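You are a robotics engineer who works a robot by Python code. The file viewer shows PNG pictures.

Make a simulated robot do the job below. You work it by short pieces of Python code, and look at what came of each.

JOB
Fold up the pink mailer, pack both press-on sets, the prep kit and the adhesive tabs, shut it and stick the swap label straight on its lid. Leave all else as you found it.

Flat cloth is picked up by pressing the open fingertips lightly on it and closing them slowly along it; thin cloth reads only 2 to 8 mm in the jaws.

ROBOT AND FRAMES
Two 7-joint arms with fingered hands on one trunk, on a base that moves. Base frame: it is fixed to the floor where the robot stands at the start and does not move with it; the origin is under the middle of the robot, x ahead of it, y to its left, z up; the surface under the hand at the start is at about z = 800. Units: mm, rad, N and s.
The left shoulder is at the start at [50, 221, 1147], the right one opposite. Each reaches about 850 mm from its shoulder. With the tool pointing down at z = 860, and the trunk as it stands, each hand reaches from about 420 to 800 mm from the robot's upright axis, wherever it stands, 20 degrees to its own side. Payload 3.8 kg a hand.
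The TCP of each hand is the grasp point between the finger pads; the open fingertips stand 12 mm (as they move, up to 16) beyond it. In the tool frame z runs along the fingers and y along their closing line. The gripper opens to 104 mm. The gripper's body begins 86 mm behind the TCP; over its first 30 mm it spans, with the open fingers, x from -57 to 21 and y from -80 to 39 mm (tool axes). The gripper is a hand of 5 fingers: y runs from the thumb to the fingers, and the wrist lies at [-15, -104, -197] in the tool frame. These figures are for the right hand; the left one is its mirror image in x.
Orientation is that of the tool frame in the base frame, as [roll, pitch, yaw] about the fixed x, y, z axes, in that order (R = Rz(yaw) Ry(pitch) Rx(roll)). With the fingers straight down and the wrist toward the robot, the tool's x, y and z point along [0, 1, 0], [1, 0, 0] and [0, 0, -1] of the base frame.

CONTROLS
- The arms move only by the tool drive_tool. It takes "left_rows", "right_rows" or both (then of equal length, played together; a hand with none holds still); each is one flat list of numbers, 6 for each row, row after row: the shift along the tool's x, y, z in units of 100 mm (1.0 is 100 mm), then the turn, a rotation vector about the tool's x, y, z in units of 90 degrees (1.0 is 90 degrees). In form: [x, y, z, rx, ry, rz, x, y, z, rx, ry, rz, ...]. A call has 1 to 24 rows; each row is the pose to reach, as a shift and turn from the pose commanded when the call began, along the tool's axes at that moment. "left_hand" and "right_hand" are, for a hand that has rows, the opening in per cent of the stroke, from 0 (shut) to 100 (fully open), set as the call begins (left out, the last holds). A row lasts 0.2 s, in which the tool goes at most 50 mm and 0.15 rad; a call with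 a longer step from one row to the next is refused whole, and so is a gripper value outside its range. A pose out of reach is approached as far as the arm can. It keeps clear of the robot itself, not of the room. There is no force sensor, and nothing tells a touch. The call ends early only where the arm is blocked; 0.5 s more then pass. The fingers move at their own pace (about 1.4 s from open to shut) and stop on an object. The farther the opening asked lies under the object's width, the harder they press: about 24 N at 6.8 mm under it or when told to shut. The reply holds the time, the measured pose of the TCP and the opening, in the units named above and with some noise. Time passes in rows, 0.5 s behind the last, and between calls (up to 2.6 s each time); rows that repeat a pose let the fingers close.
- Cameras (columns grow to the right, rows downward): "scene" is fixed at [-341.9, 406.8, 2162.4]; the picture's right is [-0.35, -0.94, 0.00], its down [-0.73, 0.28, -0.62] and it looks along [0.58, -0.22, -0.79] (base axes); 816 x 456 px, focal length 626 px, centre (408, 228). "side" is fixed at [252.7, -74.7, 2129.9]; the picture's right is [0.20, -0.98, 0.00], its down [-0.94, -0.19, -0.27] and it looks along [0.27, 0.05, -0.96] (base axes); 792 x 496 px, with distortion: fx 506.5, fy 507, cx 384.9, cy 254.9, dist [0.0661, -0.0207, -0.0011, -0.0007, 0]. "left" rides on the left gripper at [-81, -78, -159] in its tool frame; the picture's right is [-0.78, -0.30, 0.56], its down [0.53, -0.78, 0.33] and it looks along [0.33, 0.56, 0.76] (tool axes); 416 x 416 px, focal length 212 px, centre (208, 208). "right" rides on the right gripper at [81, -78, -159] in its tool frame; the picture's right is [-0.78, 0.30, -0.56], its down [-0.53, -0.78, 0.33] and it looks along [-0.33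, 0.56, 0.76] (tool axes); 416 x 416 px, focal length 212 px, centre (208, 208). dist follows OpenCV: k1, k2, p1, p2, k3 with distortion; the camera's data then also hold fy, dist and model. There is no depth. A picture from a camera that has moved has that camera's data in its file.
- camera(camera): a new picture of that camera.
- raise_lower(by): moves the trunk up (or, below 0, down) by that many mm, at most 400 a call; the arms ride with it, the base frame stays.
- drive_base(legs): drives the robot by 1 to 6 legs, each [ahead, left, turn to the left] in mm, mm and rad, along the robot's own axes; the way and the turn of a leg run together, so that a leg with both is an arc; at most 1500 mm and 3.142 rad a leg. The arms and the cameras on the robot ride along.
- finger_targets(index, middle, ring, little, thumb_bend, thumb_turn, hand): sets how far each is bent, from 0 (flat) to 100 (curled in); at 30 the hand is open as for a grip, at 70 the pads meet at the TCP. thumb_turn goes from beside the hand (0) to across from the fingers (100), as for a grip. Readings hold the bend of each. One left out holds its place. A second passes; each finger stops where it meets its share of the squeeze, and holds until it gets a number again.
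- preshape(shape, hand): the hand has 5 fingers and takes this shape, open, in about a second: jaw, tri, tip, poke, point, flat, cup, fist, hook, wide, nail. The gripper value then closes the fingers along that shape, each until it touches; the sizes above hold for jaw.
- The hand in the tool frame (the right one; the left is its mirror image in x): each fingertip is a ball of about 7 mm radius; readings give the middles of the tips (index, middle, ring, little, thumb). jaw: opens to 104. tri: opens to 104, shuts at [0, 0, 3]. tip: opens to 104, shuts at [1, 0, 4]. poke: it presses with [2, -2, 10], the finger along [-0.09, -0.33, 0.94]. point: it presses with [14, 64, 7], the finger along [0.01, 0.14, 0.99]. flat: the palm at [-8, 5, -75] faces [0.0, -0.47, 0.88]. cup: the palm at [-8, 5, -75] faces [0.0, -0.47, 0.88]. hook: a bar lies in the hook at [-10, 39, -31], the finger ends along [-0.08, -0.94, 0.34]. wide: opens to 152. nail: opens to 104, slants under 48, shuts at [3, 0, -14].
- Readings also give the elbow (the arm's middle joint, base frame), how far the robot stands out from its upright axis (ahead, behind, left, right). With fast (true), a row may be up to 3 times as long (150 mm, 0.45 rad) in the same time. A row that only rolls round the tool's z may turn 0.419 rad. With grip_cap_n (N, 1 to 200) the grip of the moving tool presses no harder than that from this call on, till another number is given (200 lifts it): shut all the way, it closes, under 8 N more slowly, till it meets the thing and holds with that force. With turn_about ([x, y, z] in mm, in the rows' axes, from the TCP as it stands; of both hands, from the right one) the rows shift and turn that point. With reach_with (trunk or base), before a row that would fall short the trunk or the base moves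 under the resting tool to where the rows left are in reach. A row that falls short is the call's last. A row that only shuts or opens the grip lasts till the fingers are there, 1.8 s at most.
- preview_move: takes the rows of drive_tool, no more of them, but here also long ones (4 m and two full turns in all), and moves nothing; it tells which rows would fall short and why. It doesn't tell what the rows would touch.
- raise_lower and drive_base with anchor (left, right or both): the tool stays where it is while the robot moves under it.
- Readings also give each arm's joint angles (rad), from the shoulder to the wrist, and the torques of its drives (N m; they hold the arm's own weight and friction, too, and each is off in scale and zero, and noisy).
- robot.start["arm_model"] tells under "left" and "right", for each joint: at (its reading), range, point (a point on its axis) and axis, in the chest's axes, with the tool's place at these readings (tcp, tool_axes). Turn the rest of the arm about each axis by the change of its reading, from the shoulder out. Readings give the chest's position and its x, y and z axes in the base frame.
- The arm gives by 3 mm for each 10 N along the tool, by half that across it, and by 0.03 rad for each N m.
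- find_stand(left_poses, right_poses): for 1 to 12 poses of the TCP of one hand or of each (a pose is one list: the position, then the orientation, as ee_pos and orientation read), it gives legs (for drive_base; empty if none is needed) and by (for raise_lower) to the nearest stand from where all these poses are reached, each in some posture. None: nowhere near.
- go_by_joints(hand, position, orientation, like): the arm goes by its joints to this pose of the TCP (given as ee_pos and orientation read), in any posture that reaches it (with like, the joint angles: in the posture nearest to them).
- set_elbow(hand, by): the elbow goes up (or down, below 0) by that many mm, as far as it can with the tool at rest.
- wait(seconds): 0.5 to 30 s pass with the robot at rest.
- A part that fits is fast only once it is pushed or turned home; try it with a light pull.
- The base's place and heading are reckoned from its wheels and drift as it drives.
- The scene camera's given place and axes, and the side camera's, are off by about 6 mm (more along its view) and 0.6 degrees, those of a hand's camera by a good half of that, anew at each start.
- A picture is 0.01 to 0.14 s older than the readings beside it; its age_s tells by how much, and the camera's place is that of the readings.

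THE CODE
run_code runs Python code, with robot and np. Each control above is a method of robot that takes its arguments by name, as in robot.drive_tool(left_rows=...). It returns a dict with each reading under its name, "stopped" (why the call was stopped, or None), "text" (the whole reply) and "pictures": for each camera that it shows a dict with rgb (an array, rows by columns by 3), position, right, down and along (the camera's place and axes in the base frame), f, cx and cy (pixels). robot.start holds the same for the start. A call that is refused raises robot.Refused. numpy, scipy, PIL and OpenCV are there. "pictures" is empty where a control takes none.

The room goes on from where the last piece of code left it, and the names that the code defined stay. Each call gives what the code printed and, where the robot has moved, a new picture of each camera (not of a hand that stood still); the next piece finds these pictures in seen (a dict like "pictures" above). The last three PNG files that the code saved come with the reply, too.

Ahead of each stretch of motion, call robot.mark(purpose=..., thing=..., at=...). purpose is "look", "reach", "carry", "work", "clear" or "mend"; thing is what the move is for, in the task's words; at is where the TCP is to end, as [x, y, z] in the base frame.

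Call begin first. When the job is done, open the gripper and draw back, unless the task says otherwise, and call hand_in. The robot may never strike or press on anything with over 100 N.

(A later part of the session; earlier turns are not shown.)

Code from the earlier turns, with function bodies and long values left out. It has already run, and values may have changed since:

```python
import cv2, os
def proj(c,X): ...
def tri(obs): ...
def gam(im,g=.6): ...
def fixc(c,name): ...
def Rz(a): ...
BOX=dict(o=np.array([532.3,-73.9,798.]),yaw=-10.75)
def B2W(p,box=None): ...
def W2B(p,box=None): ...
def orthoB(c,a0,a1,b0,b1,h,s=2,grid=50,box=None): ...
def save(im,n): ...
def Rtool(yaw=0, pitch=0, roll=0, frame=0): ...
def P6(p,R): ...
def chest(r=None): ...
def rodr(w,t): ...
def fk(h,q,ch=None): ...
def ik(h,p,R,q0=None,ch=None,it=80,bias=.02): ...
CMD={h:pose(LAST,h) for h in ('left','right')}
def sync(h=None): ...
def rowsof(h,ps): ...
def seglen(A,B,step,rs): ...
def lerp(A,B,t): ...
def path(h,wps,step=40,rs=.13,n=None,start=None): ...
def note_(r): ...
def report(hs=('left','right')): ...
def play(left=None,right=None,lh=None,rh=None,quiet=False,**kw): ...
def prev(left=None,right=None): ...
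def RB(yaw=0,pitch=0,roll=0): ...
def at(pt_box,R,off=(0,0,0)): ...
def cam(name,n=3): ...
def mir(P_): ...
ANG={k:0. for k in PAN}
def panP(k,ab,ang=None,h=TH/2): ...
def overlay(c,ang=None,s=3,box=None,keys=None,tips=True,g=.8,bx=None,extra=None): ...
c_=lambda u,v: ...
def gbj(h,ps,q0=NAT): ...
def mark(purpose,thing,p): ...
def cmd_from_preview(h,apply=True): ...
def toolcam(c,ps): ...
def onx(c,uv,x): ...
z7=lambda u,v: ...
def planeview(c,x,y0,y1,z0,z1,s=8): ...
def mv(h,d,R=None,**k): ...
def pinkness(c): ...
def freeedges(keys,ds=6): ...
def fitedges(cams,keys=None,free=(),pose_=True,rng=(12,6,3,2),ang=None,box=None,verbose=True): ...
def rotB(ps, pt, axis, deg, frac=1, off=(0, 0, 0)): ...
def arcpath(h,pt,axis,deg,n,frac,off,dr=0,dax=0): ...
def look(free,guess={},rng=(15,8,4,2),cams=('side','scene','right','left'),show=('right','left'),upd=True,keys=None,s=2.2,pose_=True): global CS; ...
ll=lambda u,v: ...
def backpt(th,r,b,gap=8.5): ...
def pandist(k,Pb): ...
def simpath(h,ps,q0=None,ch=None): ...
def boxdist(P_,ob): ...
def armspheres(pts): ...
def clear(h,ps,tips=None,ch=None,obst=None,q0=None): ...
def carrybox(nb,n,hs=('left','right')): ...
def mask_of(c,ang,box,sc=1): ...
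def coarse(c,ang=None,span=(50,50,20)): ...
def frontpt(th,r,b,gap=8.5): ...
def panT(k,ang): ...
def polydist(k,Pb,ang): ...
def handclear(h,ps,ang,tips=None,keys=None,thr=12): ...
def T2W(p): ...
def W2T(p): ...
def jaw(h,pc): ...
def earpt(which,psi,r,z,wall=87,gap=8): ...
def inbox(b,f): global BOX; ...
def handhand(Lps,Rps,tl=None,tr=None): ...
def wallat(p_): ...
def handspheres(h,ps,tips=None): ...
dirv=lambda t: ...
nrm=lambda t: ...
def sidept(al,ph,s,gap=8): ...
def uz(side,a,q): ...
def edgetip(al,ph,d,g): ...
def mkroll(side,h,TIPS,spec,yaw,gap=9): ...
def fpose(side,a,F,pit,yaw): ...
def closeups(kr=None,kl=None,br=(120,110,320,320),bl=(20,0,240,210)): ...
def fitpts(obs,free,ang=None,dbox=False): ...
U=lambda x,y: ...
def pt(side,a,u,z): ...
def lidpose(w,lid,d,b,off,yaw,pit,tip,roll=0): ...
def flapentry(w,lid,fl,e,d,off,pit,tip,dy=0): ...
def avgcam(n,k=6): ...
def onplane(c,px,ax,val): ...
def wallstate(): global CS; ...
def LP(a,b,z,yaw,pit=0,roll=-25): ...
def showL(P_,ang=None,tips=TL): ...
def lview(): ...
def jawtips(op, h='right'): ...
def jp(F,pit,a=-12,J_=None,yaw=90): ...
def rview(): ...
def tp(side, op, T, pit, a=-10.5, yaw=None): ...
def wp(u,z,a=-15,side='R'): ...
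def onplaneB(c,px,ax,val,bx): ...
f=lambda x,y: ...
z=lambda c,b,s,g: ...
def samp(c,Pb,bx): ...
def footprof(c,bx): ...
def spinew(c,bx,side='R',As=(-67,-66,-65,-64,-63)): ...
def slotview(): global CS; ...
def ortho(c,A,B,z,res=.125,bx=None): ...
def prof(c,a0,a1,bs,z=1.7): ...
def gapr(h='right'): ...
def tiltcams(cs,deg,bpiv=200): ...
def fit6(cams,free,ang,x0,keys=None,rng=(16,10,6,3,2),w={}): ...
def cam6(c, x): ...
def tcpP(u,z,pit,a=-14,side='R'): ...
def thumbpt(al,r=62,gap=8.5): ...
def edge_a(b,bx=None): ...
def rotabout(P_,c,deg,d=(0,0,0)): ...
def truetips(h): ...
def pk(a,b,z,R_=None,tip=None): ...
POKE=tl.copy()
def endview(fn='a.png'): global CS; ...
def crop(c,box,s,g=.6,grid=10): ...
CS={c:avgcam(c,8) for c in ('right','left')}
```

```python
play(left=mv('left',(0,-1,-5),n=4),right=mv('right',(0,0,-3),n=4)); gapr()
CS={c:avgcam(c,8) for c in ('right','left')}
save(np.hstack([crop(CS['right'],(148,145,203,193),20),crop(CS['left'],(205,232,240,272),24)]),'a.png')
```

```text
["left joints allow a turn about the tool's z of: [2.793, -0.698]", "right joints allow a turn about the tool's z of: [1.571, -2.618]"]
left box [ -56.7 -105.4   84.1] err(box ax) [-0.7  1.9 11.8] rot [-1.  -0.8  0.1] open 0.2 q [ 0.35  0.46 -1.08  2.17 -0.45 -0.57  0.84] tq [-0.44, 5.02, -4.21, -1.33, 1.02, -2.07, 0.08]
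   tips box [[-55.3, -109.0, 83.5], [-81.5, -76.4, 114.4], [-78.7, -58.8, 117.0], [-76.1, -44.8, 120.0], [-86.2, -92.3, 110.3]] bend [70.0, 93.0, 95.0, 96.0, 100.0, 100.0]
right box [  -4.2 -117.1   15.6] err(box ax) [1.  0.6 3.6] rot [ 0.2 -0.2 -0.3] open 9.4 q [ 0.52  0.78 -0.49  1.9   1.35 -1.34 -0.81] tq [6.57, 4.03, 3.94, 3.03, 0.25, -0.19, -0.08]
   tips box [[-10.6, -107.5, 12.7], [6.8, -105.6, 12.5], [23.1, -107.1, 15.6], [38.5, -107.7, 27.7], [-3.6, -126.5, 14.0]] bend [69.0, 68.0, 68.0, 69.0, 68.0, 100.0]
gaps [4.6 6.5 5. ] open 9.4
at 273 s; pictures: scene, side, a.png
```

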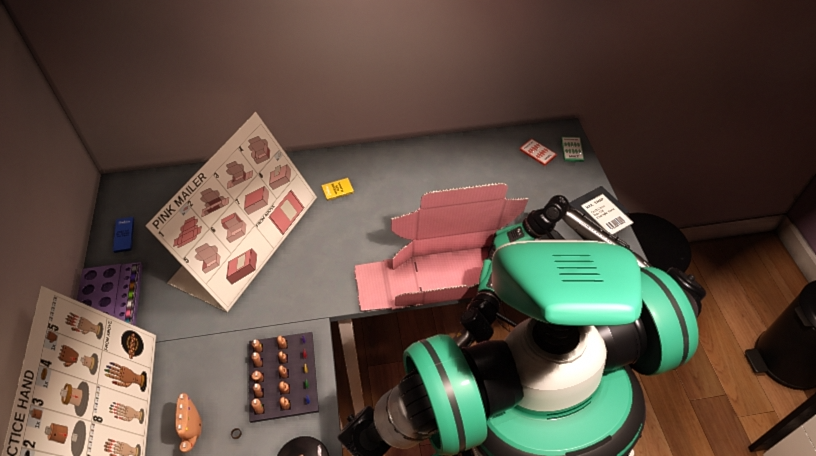

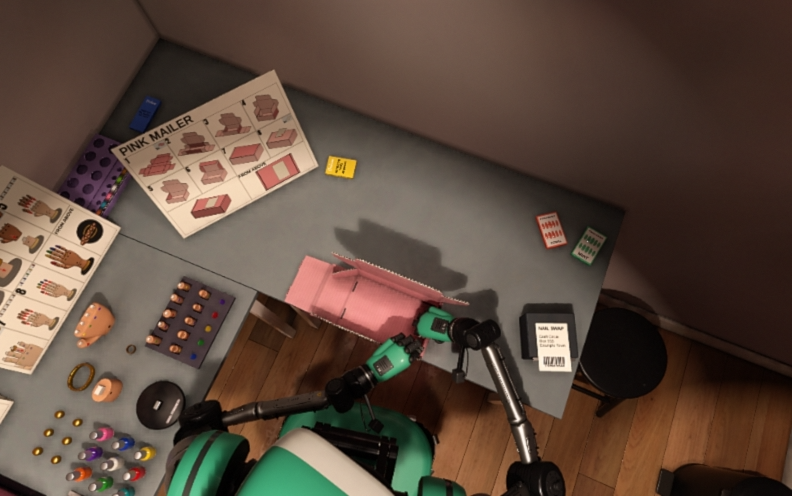

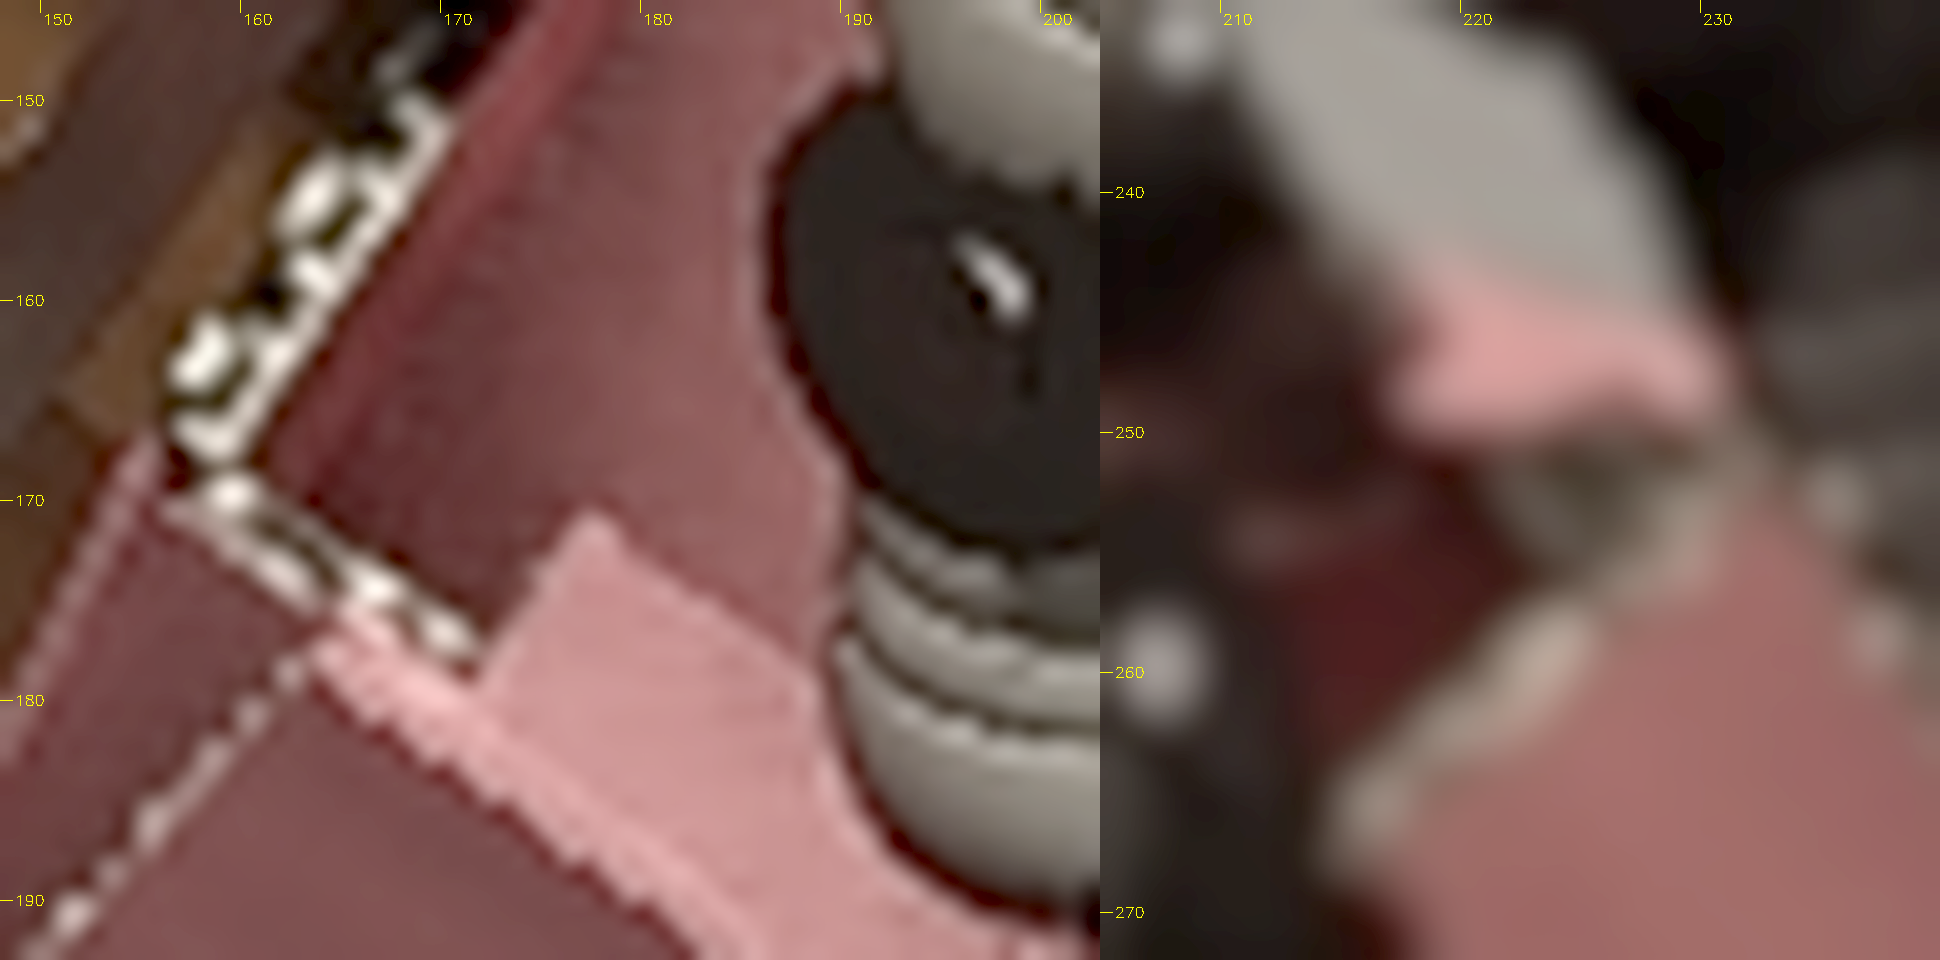

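```python
play(left=mv('left',(0,1,6.5),n=2),right=mv('right',(0,0,2.5),n=2),quiet=True)
play(right=[CMD['right']],rh=0,quiet=True); report(); gapr()
CS={c:avgcam(c,8) for c in ('right','left')}
save(np.hstack([crop(CS['right'],(148,145,203,193),20),crop(CS['left'],(205,232,240,272),24)]),'a.png')
save(np.hstack([crop(CS['right'],(120,140,240,290),6,grid=20),crop(CS['left'],(180,200,290,350),6,grid=20)]),'b.png')
```

```text
["left joints allow a turn about the tool's z of: [2.793, -0.698]", "right joints allow a turn about the tool's z of: [1.571, -2.618]"]
["right joints allow a turn about the tool's z of: [1.571, -2.618]"]
left box [ -52.9 -106.8   86.3] err(box ax) [ 3.1 -0.5  7.5] rot [-0.7 -0.4  0.1] open 0.2 q [ 0.37  0.47 -1.08  2.18 -0.43 -0.59  0.83] tq [1.37, 3.16, -1.72, 2.43, 0.46, -1.19, 0.1]
   tips box [[-55.7, -109.6, 83.5], [-77.5, -78.0, 117.0], [-74.6, -60.4, 119.6], [-72.1, -46.4, 122.6], [-82.2, -93.1, 111.5]] bend [71.0, 93.0, 95.0, 96.0, 100.0, 100.0]
right box [  -4.3 -117.2   15.6] err(box ax) [1.  0.5 1.1] rot [-0.1  0.1  0. ] open 7.1 q [ 0.52  0.78 -0.49  1.9   1.35 -1.35 -0.81] tq [9.18, 4.07, 6.25, 3.71, 0.13, 0.8, -0.07]
   tips box [[-10.2, -106.3, 12.8], [6.8, -107.0, 12.5], [22.9, -106.8, 15.1], [37.7, -107.9, 27.6], [-4.6, -125.9, 13.9]] bend [70.0, 69.0, 68.0, 70.0, 69.0, 100.0]
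gaps [5.3 4.5 4.6] open 7.1
at 274 s; pictures: scene, side, a.png, b.png
```

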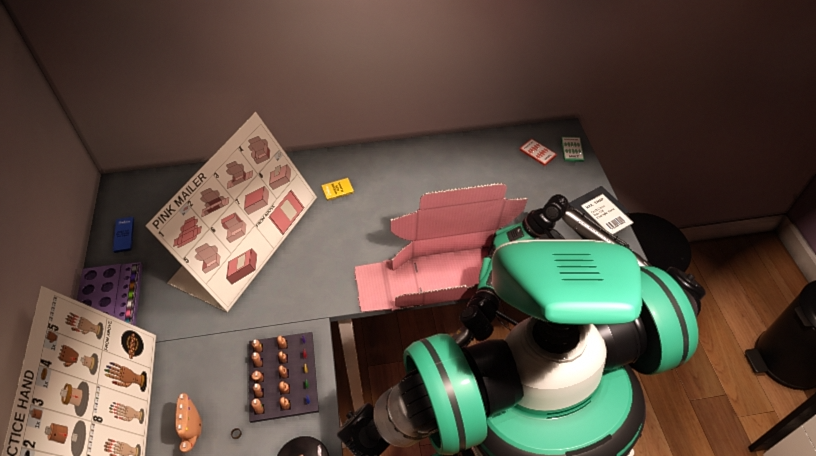

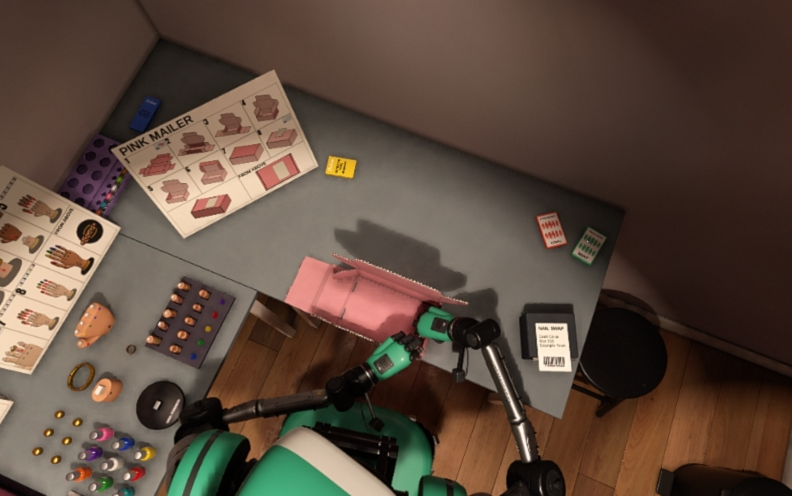

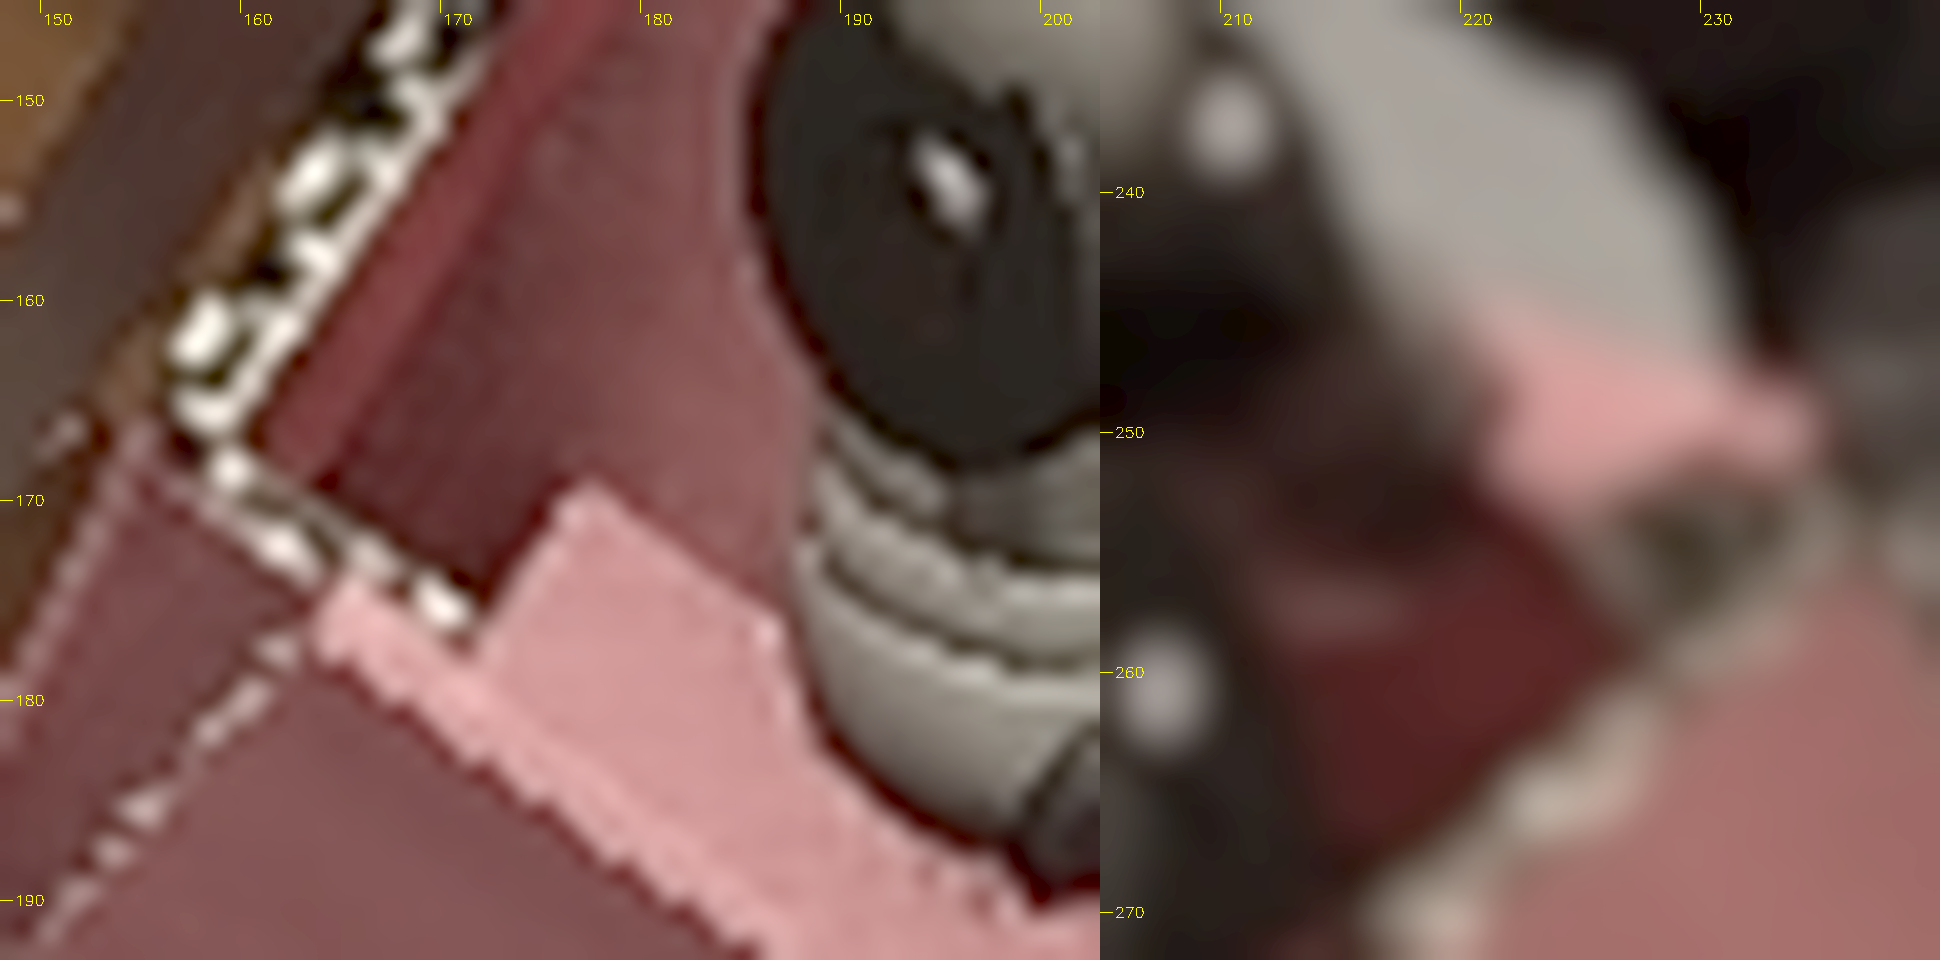

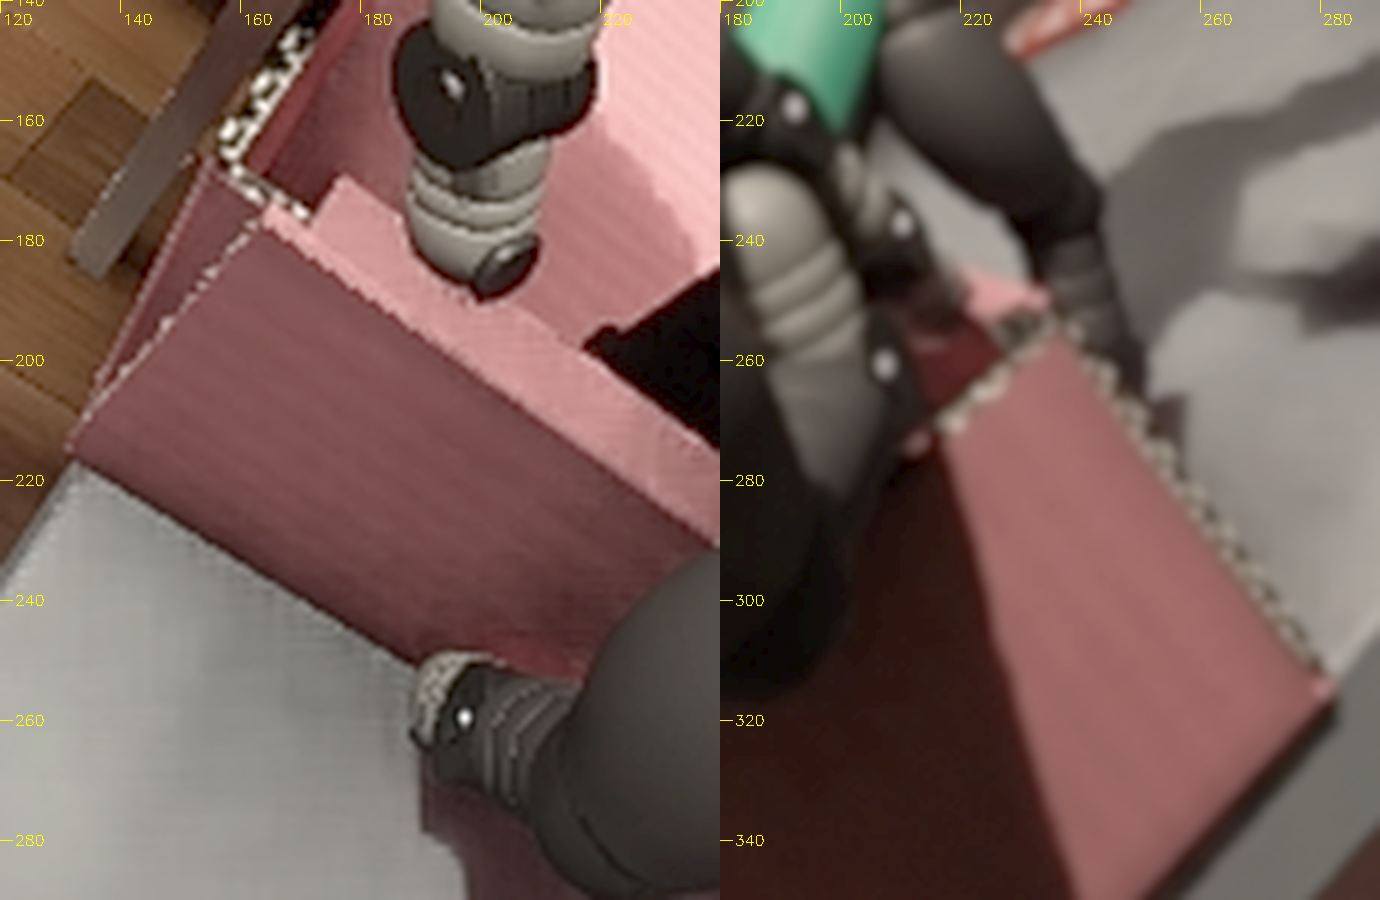

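```python
CS={c:avgcam(c,8) for c in ('side','scene','right','left')}
A1={**ANG,'front':85,'back':90,'outR':89,'spR':76,'inR':105,'beL':30,'feL':3}
save(np.hstack([overlay(CS['side'],A1,s=7,box=(290,240,470,380),g=.8,tips=False)]),'a.png')
save(np.hstack([overlay(CS['scene'],A1,s=8,box=(345,175,545,320),g=.8,tips=False)]),'b.png')
save(np.hstack([overlay(CS['right'],A1,s=2.3,g=.7,tips=False),overlay(CS['left'],A1,s=2.3,g=.6,tips=False)]),'c.png')
```

```text
at 274 s; pictures: a.png, b.png, c.png
```

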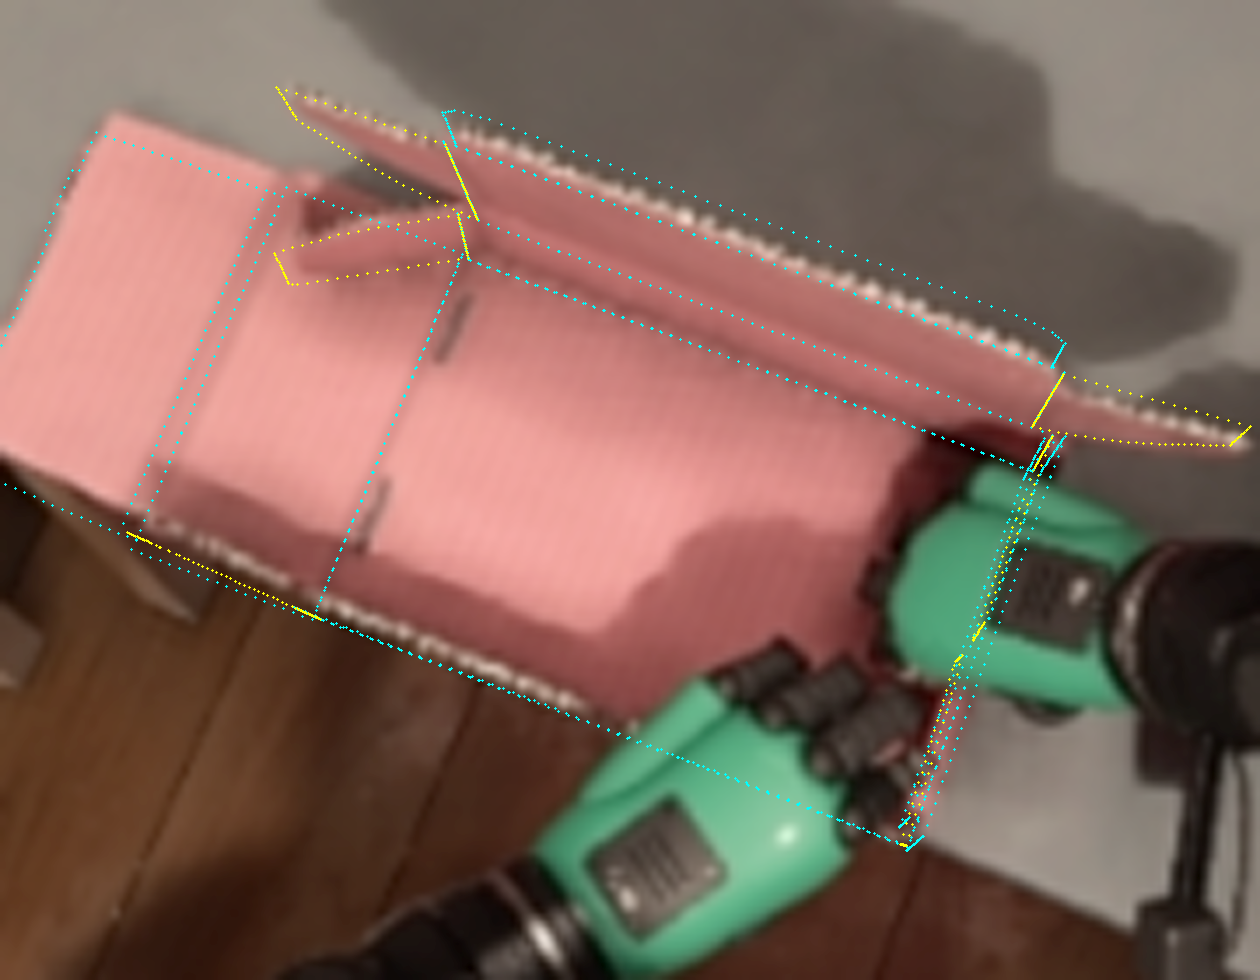

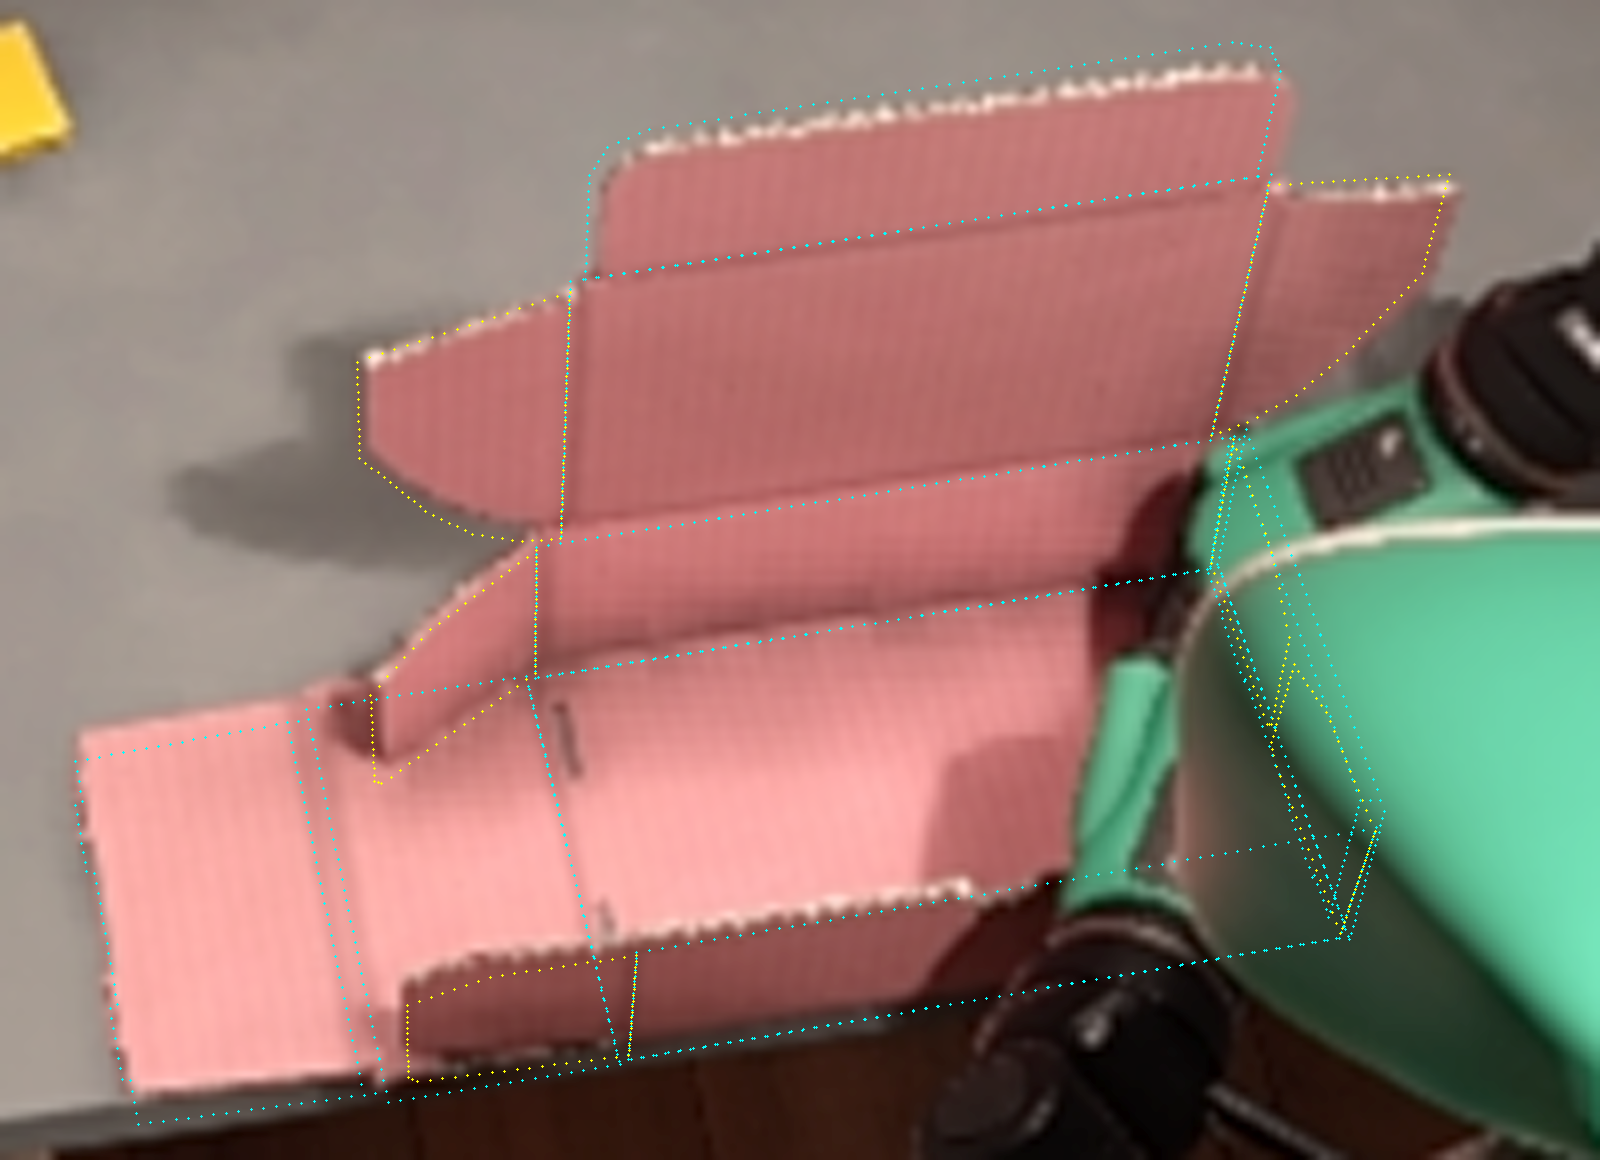

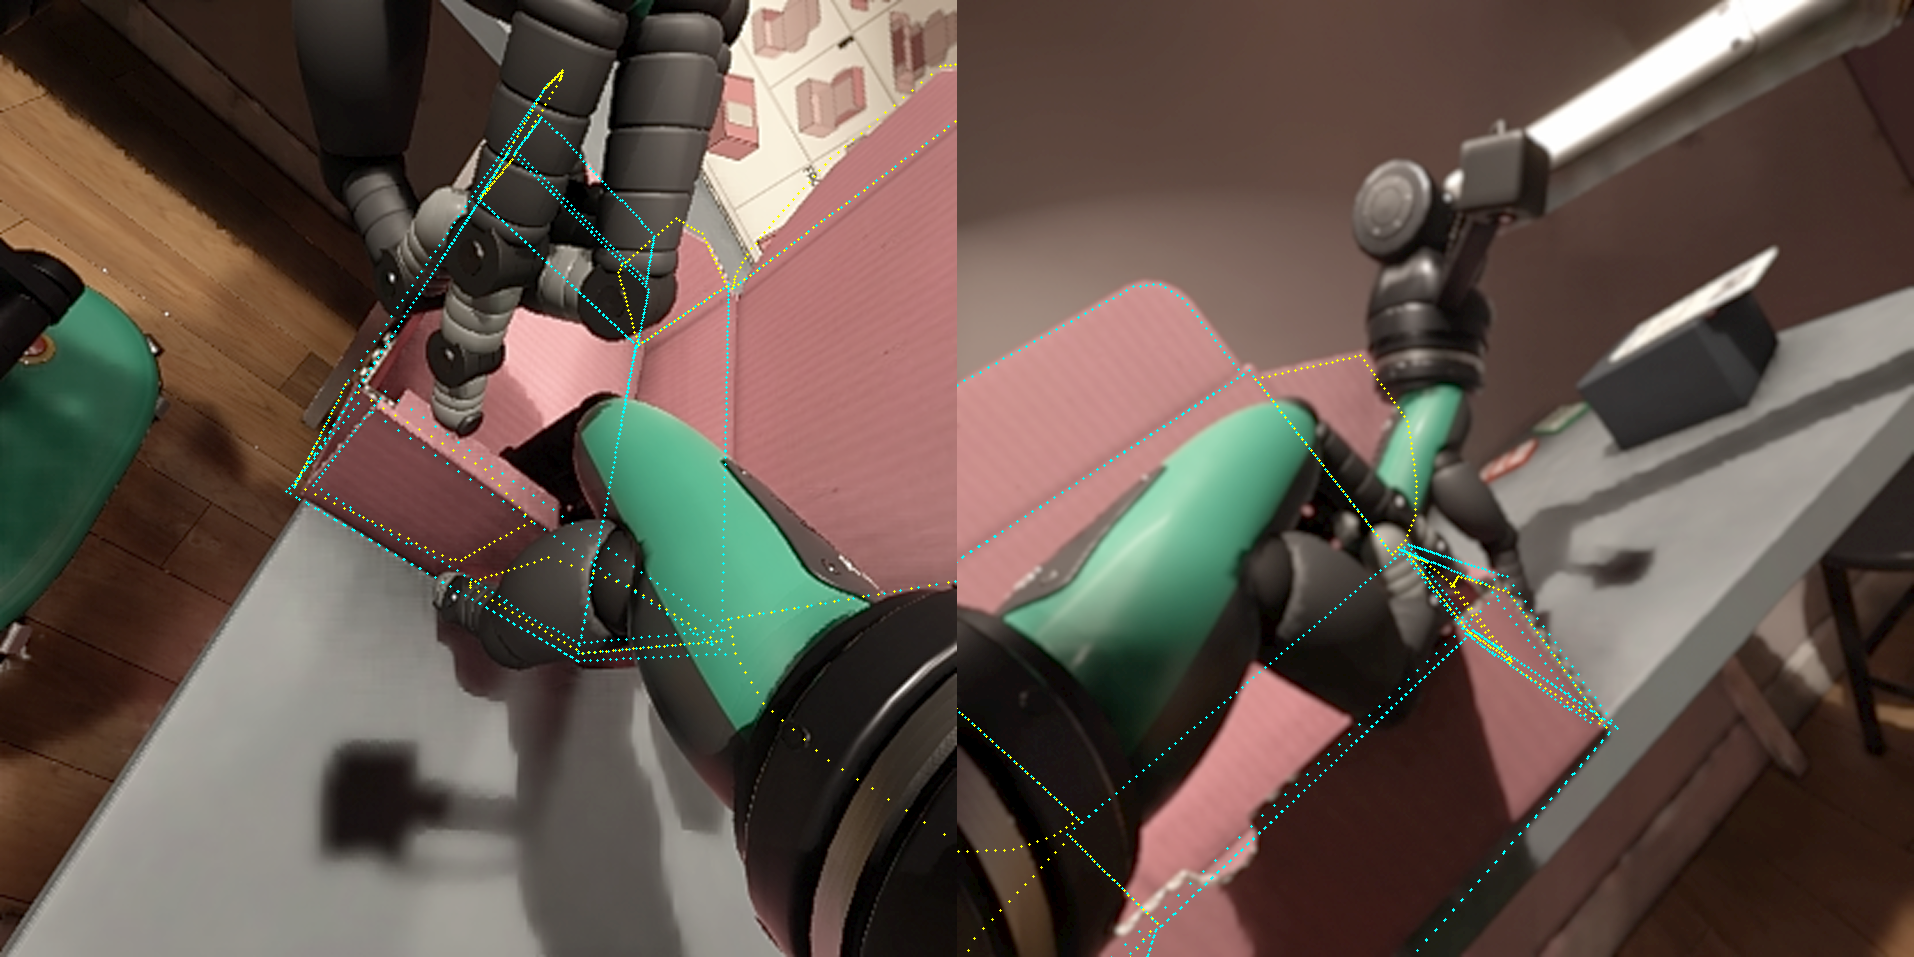

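```python
BOX.update({'o':B2W((5,-1,0)),'yaw':BOX['yaw']-1.2})
A1={**ANG,'front':85,'back':88,'lid':8,'outR':89,'spR':76,'inR':105,'beL':30,'feL':3}
nb,na=fitedges([CS[k] for k in ('side','scene')],free=['front','back','lid','beL','feL','flL','flR','tuck'],ang=A1,rng=(8,6,4,3,2))
save(np.hstack([overlay(CS['side'],na,s=7,box=(280,240,470,380),g=.8,tips=False,bx=nb)]),'a.png')
save(np.hstack([overlay(CS['scene'],na,s=8,box=(345,175,545,320),g=.8,tips=False,bx=nb)]),'b.png')
save(np.hstack([overlay(CS['right'],na,s=3.5,box=(100,50,380,320),g=.7,tips=False,bx=nb),overlay(CS['left'],na,s=3.5,box=(50,146,330,416),g=.6,tips=False,bx=nb)]),'c.png')
```

```text
fit [466.3 -35.5 798. ] -10.93 {'front': np.float64(81.7), 'back': np.float64(92.3), 'lid': np.float64(4.4), 'beL': np.float64(34.2), 'feL': np.float64(2.2), 'flL': np.float64(0.2), 'flR': np.float64(-7.8), 'tuck': np.float64(2.0)} n [169, 216] med 0.22
at 274 s; pictures: a.png, b.png, c.png
```

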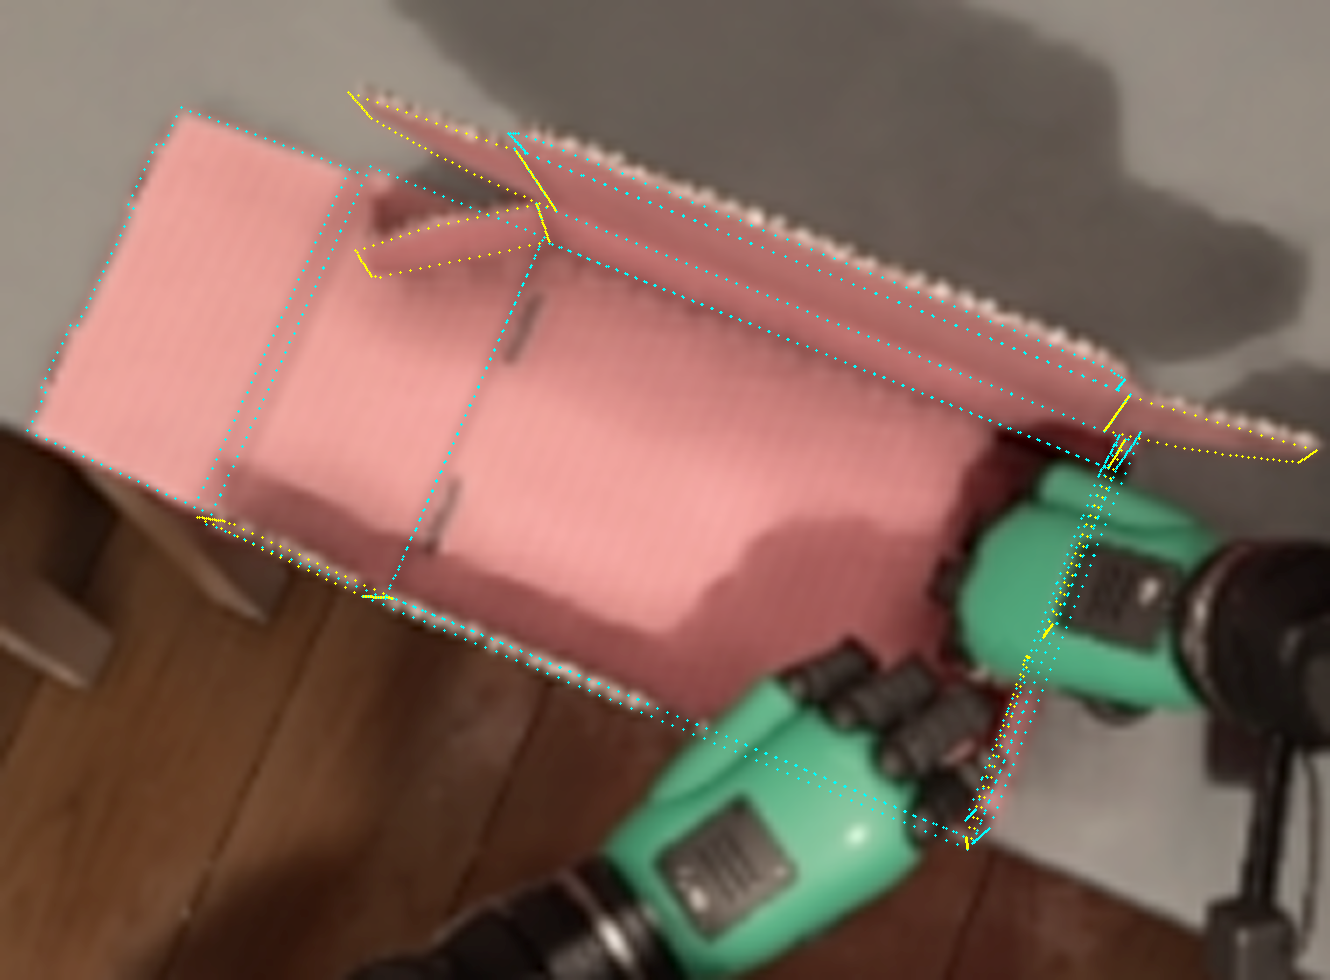

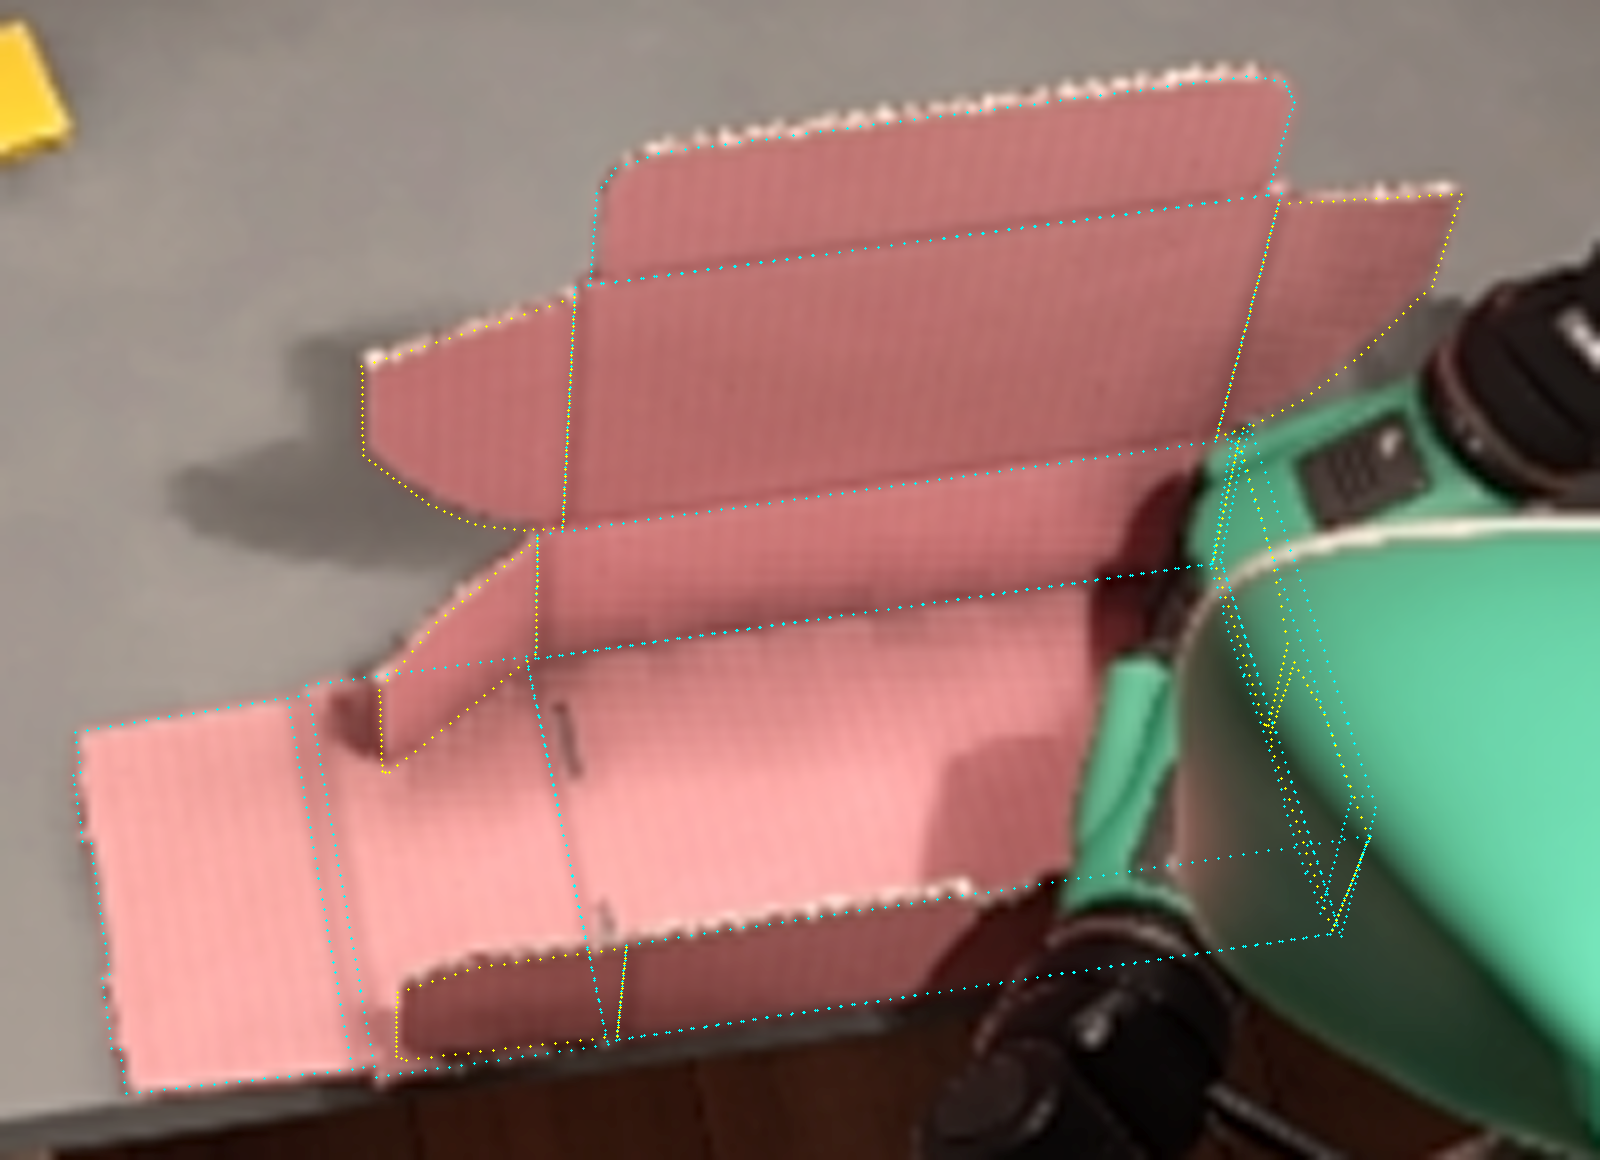

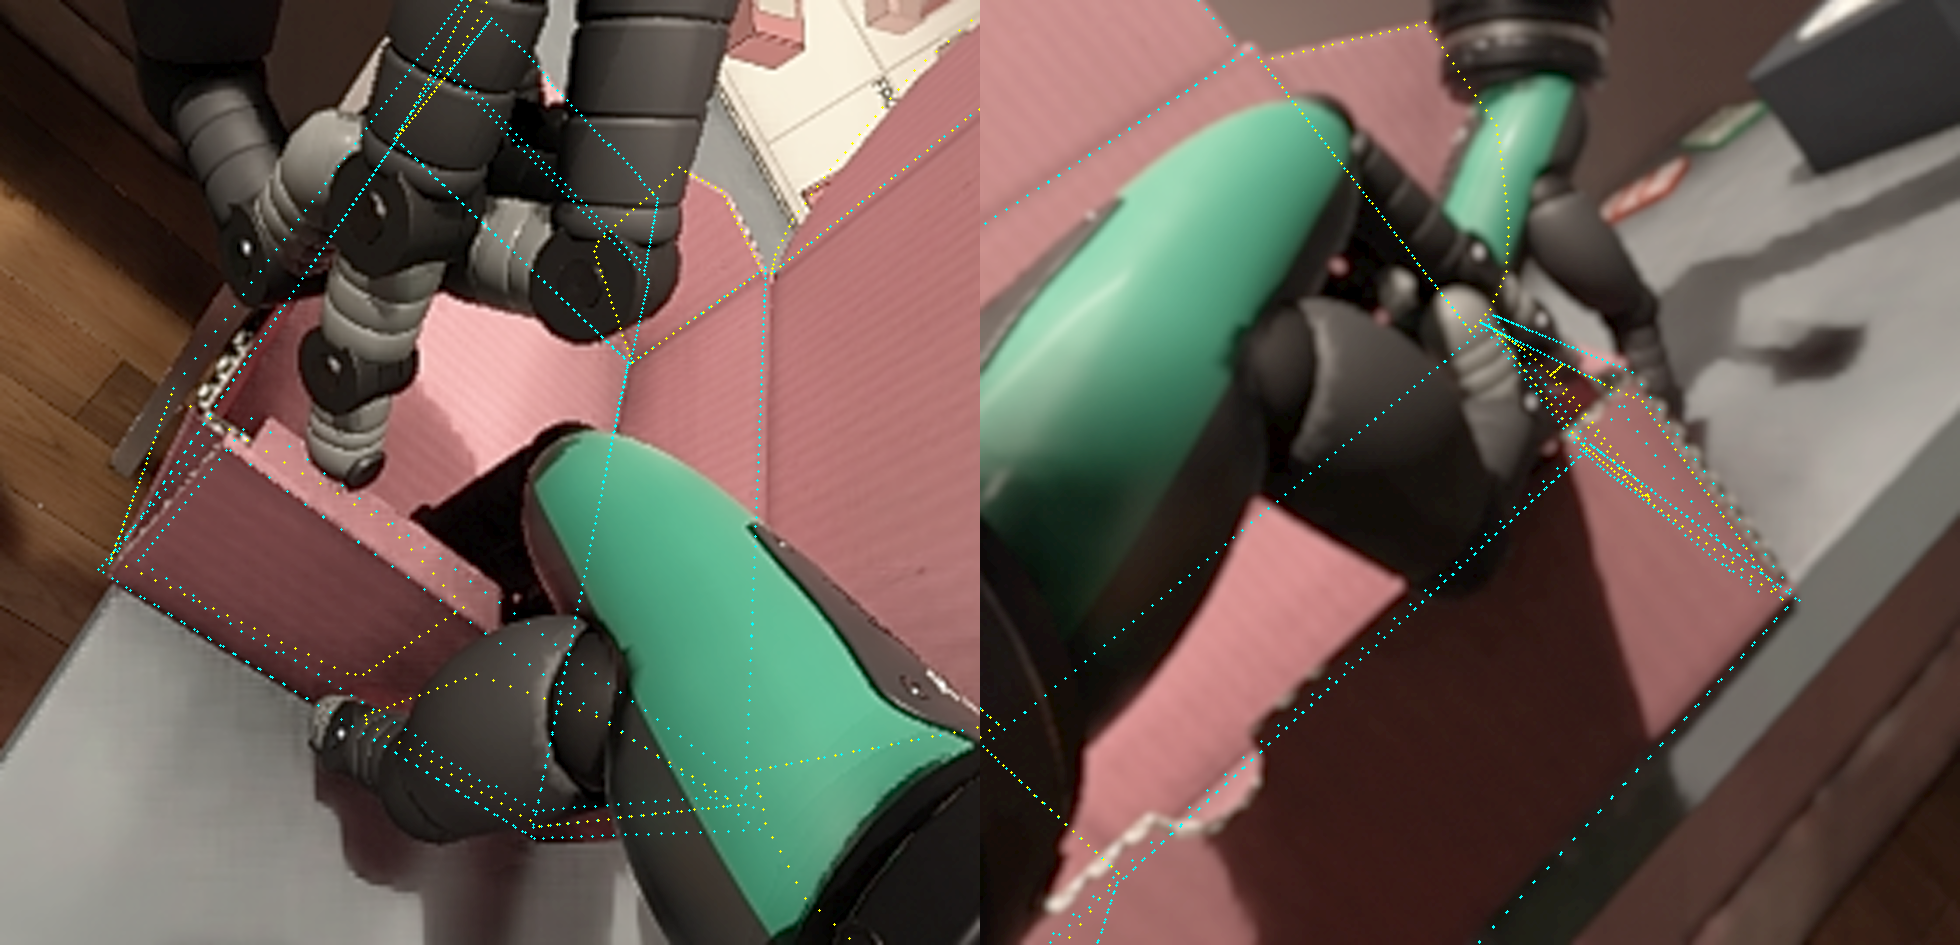

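```python
BOX.update(nb); ANG.update(na); BOX['o']=B2W((2,-1,0)); ANG['front']=84.5
report()
RP=CMD['left'][1]
def pk(a,b,z,R_=None,tip=None): return at((a,b,z),RP if R_ is None else R_,POKE[0] if tip is None else tip)
print(W2B(CMD['left'][0]+RP@POKE[0]))
mark('work','front wall of the mailer (push upright)',B2W((-82,-95,62)))
rows=path('left',[pk(-62,-108,93),pk(-92,-100,90),pk(-97,-96,72),pk(-92,-95,62)],step=16)
play(left=rows,right=mv('right',(0,0,-5.5),n=len(rows)),rh=6.5,quiet=True); report(); gapr()
CS={c:avgcam(c,6) for c in ('right','left')}
save(np.hstack([crop(CS['right'],(110,130,230,250),8,grid=20),crop(CS['left'],(180,170,300,290),8,grid=20)]),'a.png')
```

```text
left box [ -57.  -107.5   86.3] err(box ax) [ 3.1 -0.4  7.5] rot [-0.7 -0.4  0.1] open 0.2 q [ 0.37  0.47 -1.08  2.18 -0.43 -0.59  0.83] tq [1.37, 3.16, -1.72, 2.43, 0.46, -1.19, 0.1]
   tips box [[-59.7, -110.4, 83.5], [-82.4, -79.4, 117.0], [-79.9, -61.7, 119.6], [-77.7, -47.6, 122.6], [-86.7, -94.6, 111.5]] bend [71.0, 93.0, 95.0, 96.0, 100.0, 100.0]
right box [  -8.2 -116.7   15.6] err(box ax) [0.9 0.5 1.1] rot [-0.1  0.1  0. ] open 7.1 q [ 0.52  0.78 -0.49  1.9   1.35 -1.35 -0.81] tq [9.18, 4.07, 6.25, 3.71, 0.13, 0.8, -0.07]
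   tips box [[-14.3, -105.9, 12.8], [2.7, -106.2, 12.5], [18.8, -105.6, 15.1], [33.6, -106.4, 27.6], [-8.2, -125.5, 13.9]] bend [70.0, 69.0, 68.0, 70.0, 69.0, 100.0]
[ -56.05438428 -110.41871249   79.5       ]
["left joints allow a turn about the tool's z of: [2.793, -0.698]", "right joints allow a turn about the tool's z of: [2.269, -2.618]"]
left box [-94.8 -90.5  62.1] err(box ax) [1.2 1.2 0.8] rot [-0.2 -0.1  0.1] open 0.2 q [ 0.23  0.56 -1.08  2.24 -0.57 -0.54  0.9 ] tq [5.96, 0.36, 1.12, 7.66, -0.46, 0.52, 0.28]
   tips box [[-94.5, -94.2, 60.6], [-120.0, -62.5, 93.1], [-117.5, -44.9, 95.8], [-115.3, -30.8, 99.0], [-124.3, -77.9, 89.3]] bend [71.0, 93.0, 95.0, 96.0, 100.0, 100.0]
right box [  -7.8 -116.1   14.2] err(box ax) [1.3 1.2 5.2] rot [ 0.4 -0.1 -0. ] open 12.8 q [ 0.52  0.78 -0.49  1.89  1.35 -1.34 -0.82] tq [5.8, 6.17, 4.39, 1.46, -0.98, 0.18, -0.3]
   tips box [[-13.9, -104.4, 12.1], [3.2, -105.1, 11.6], [19.7, -105.0, 14.1], [36.1, -101.6, 26.5], [-7.8, -127.3, 11.7]] bend [70.0, 68.0, 67.0, 67.0, 66.0, 100.0]
gaps [8.7 7.5 7.1] open 12.8
at 276 s; pictures: scene, right, left, side, a.png
```

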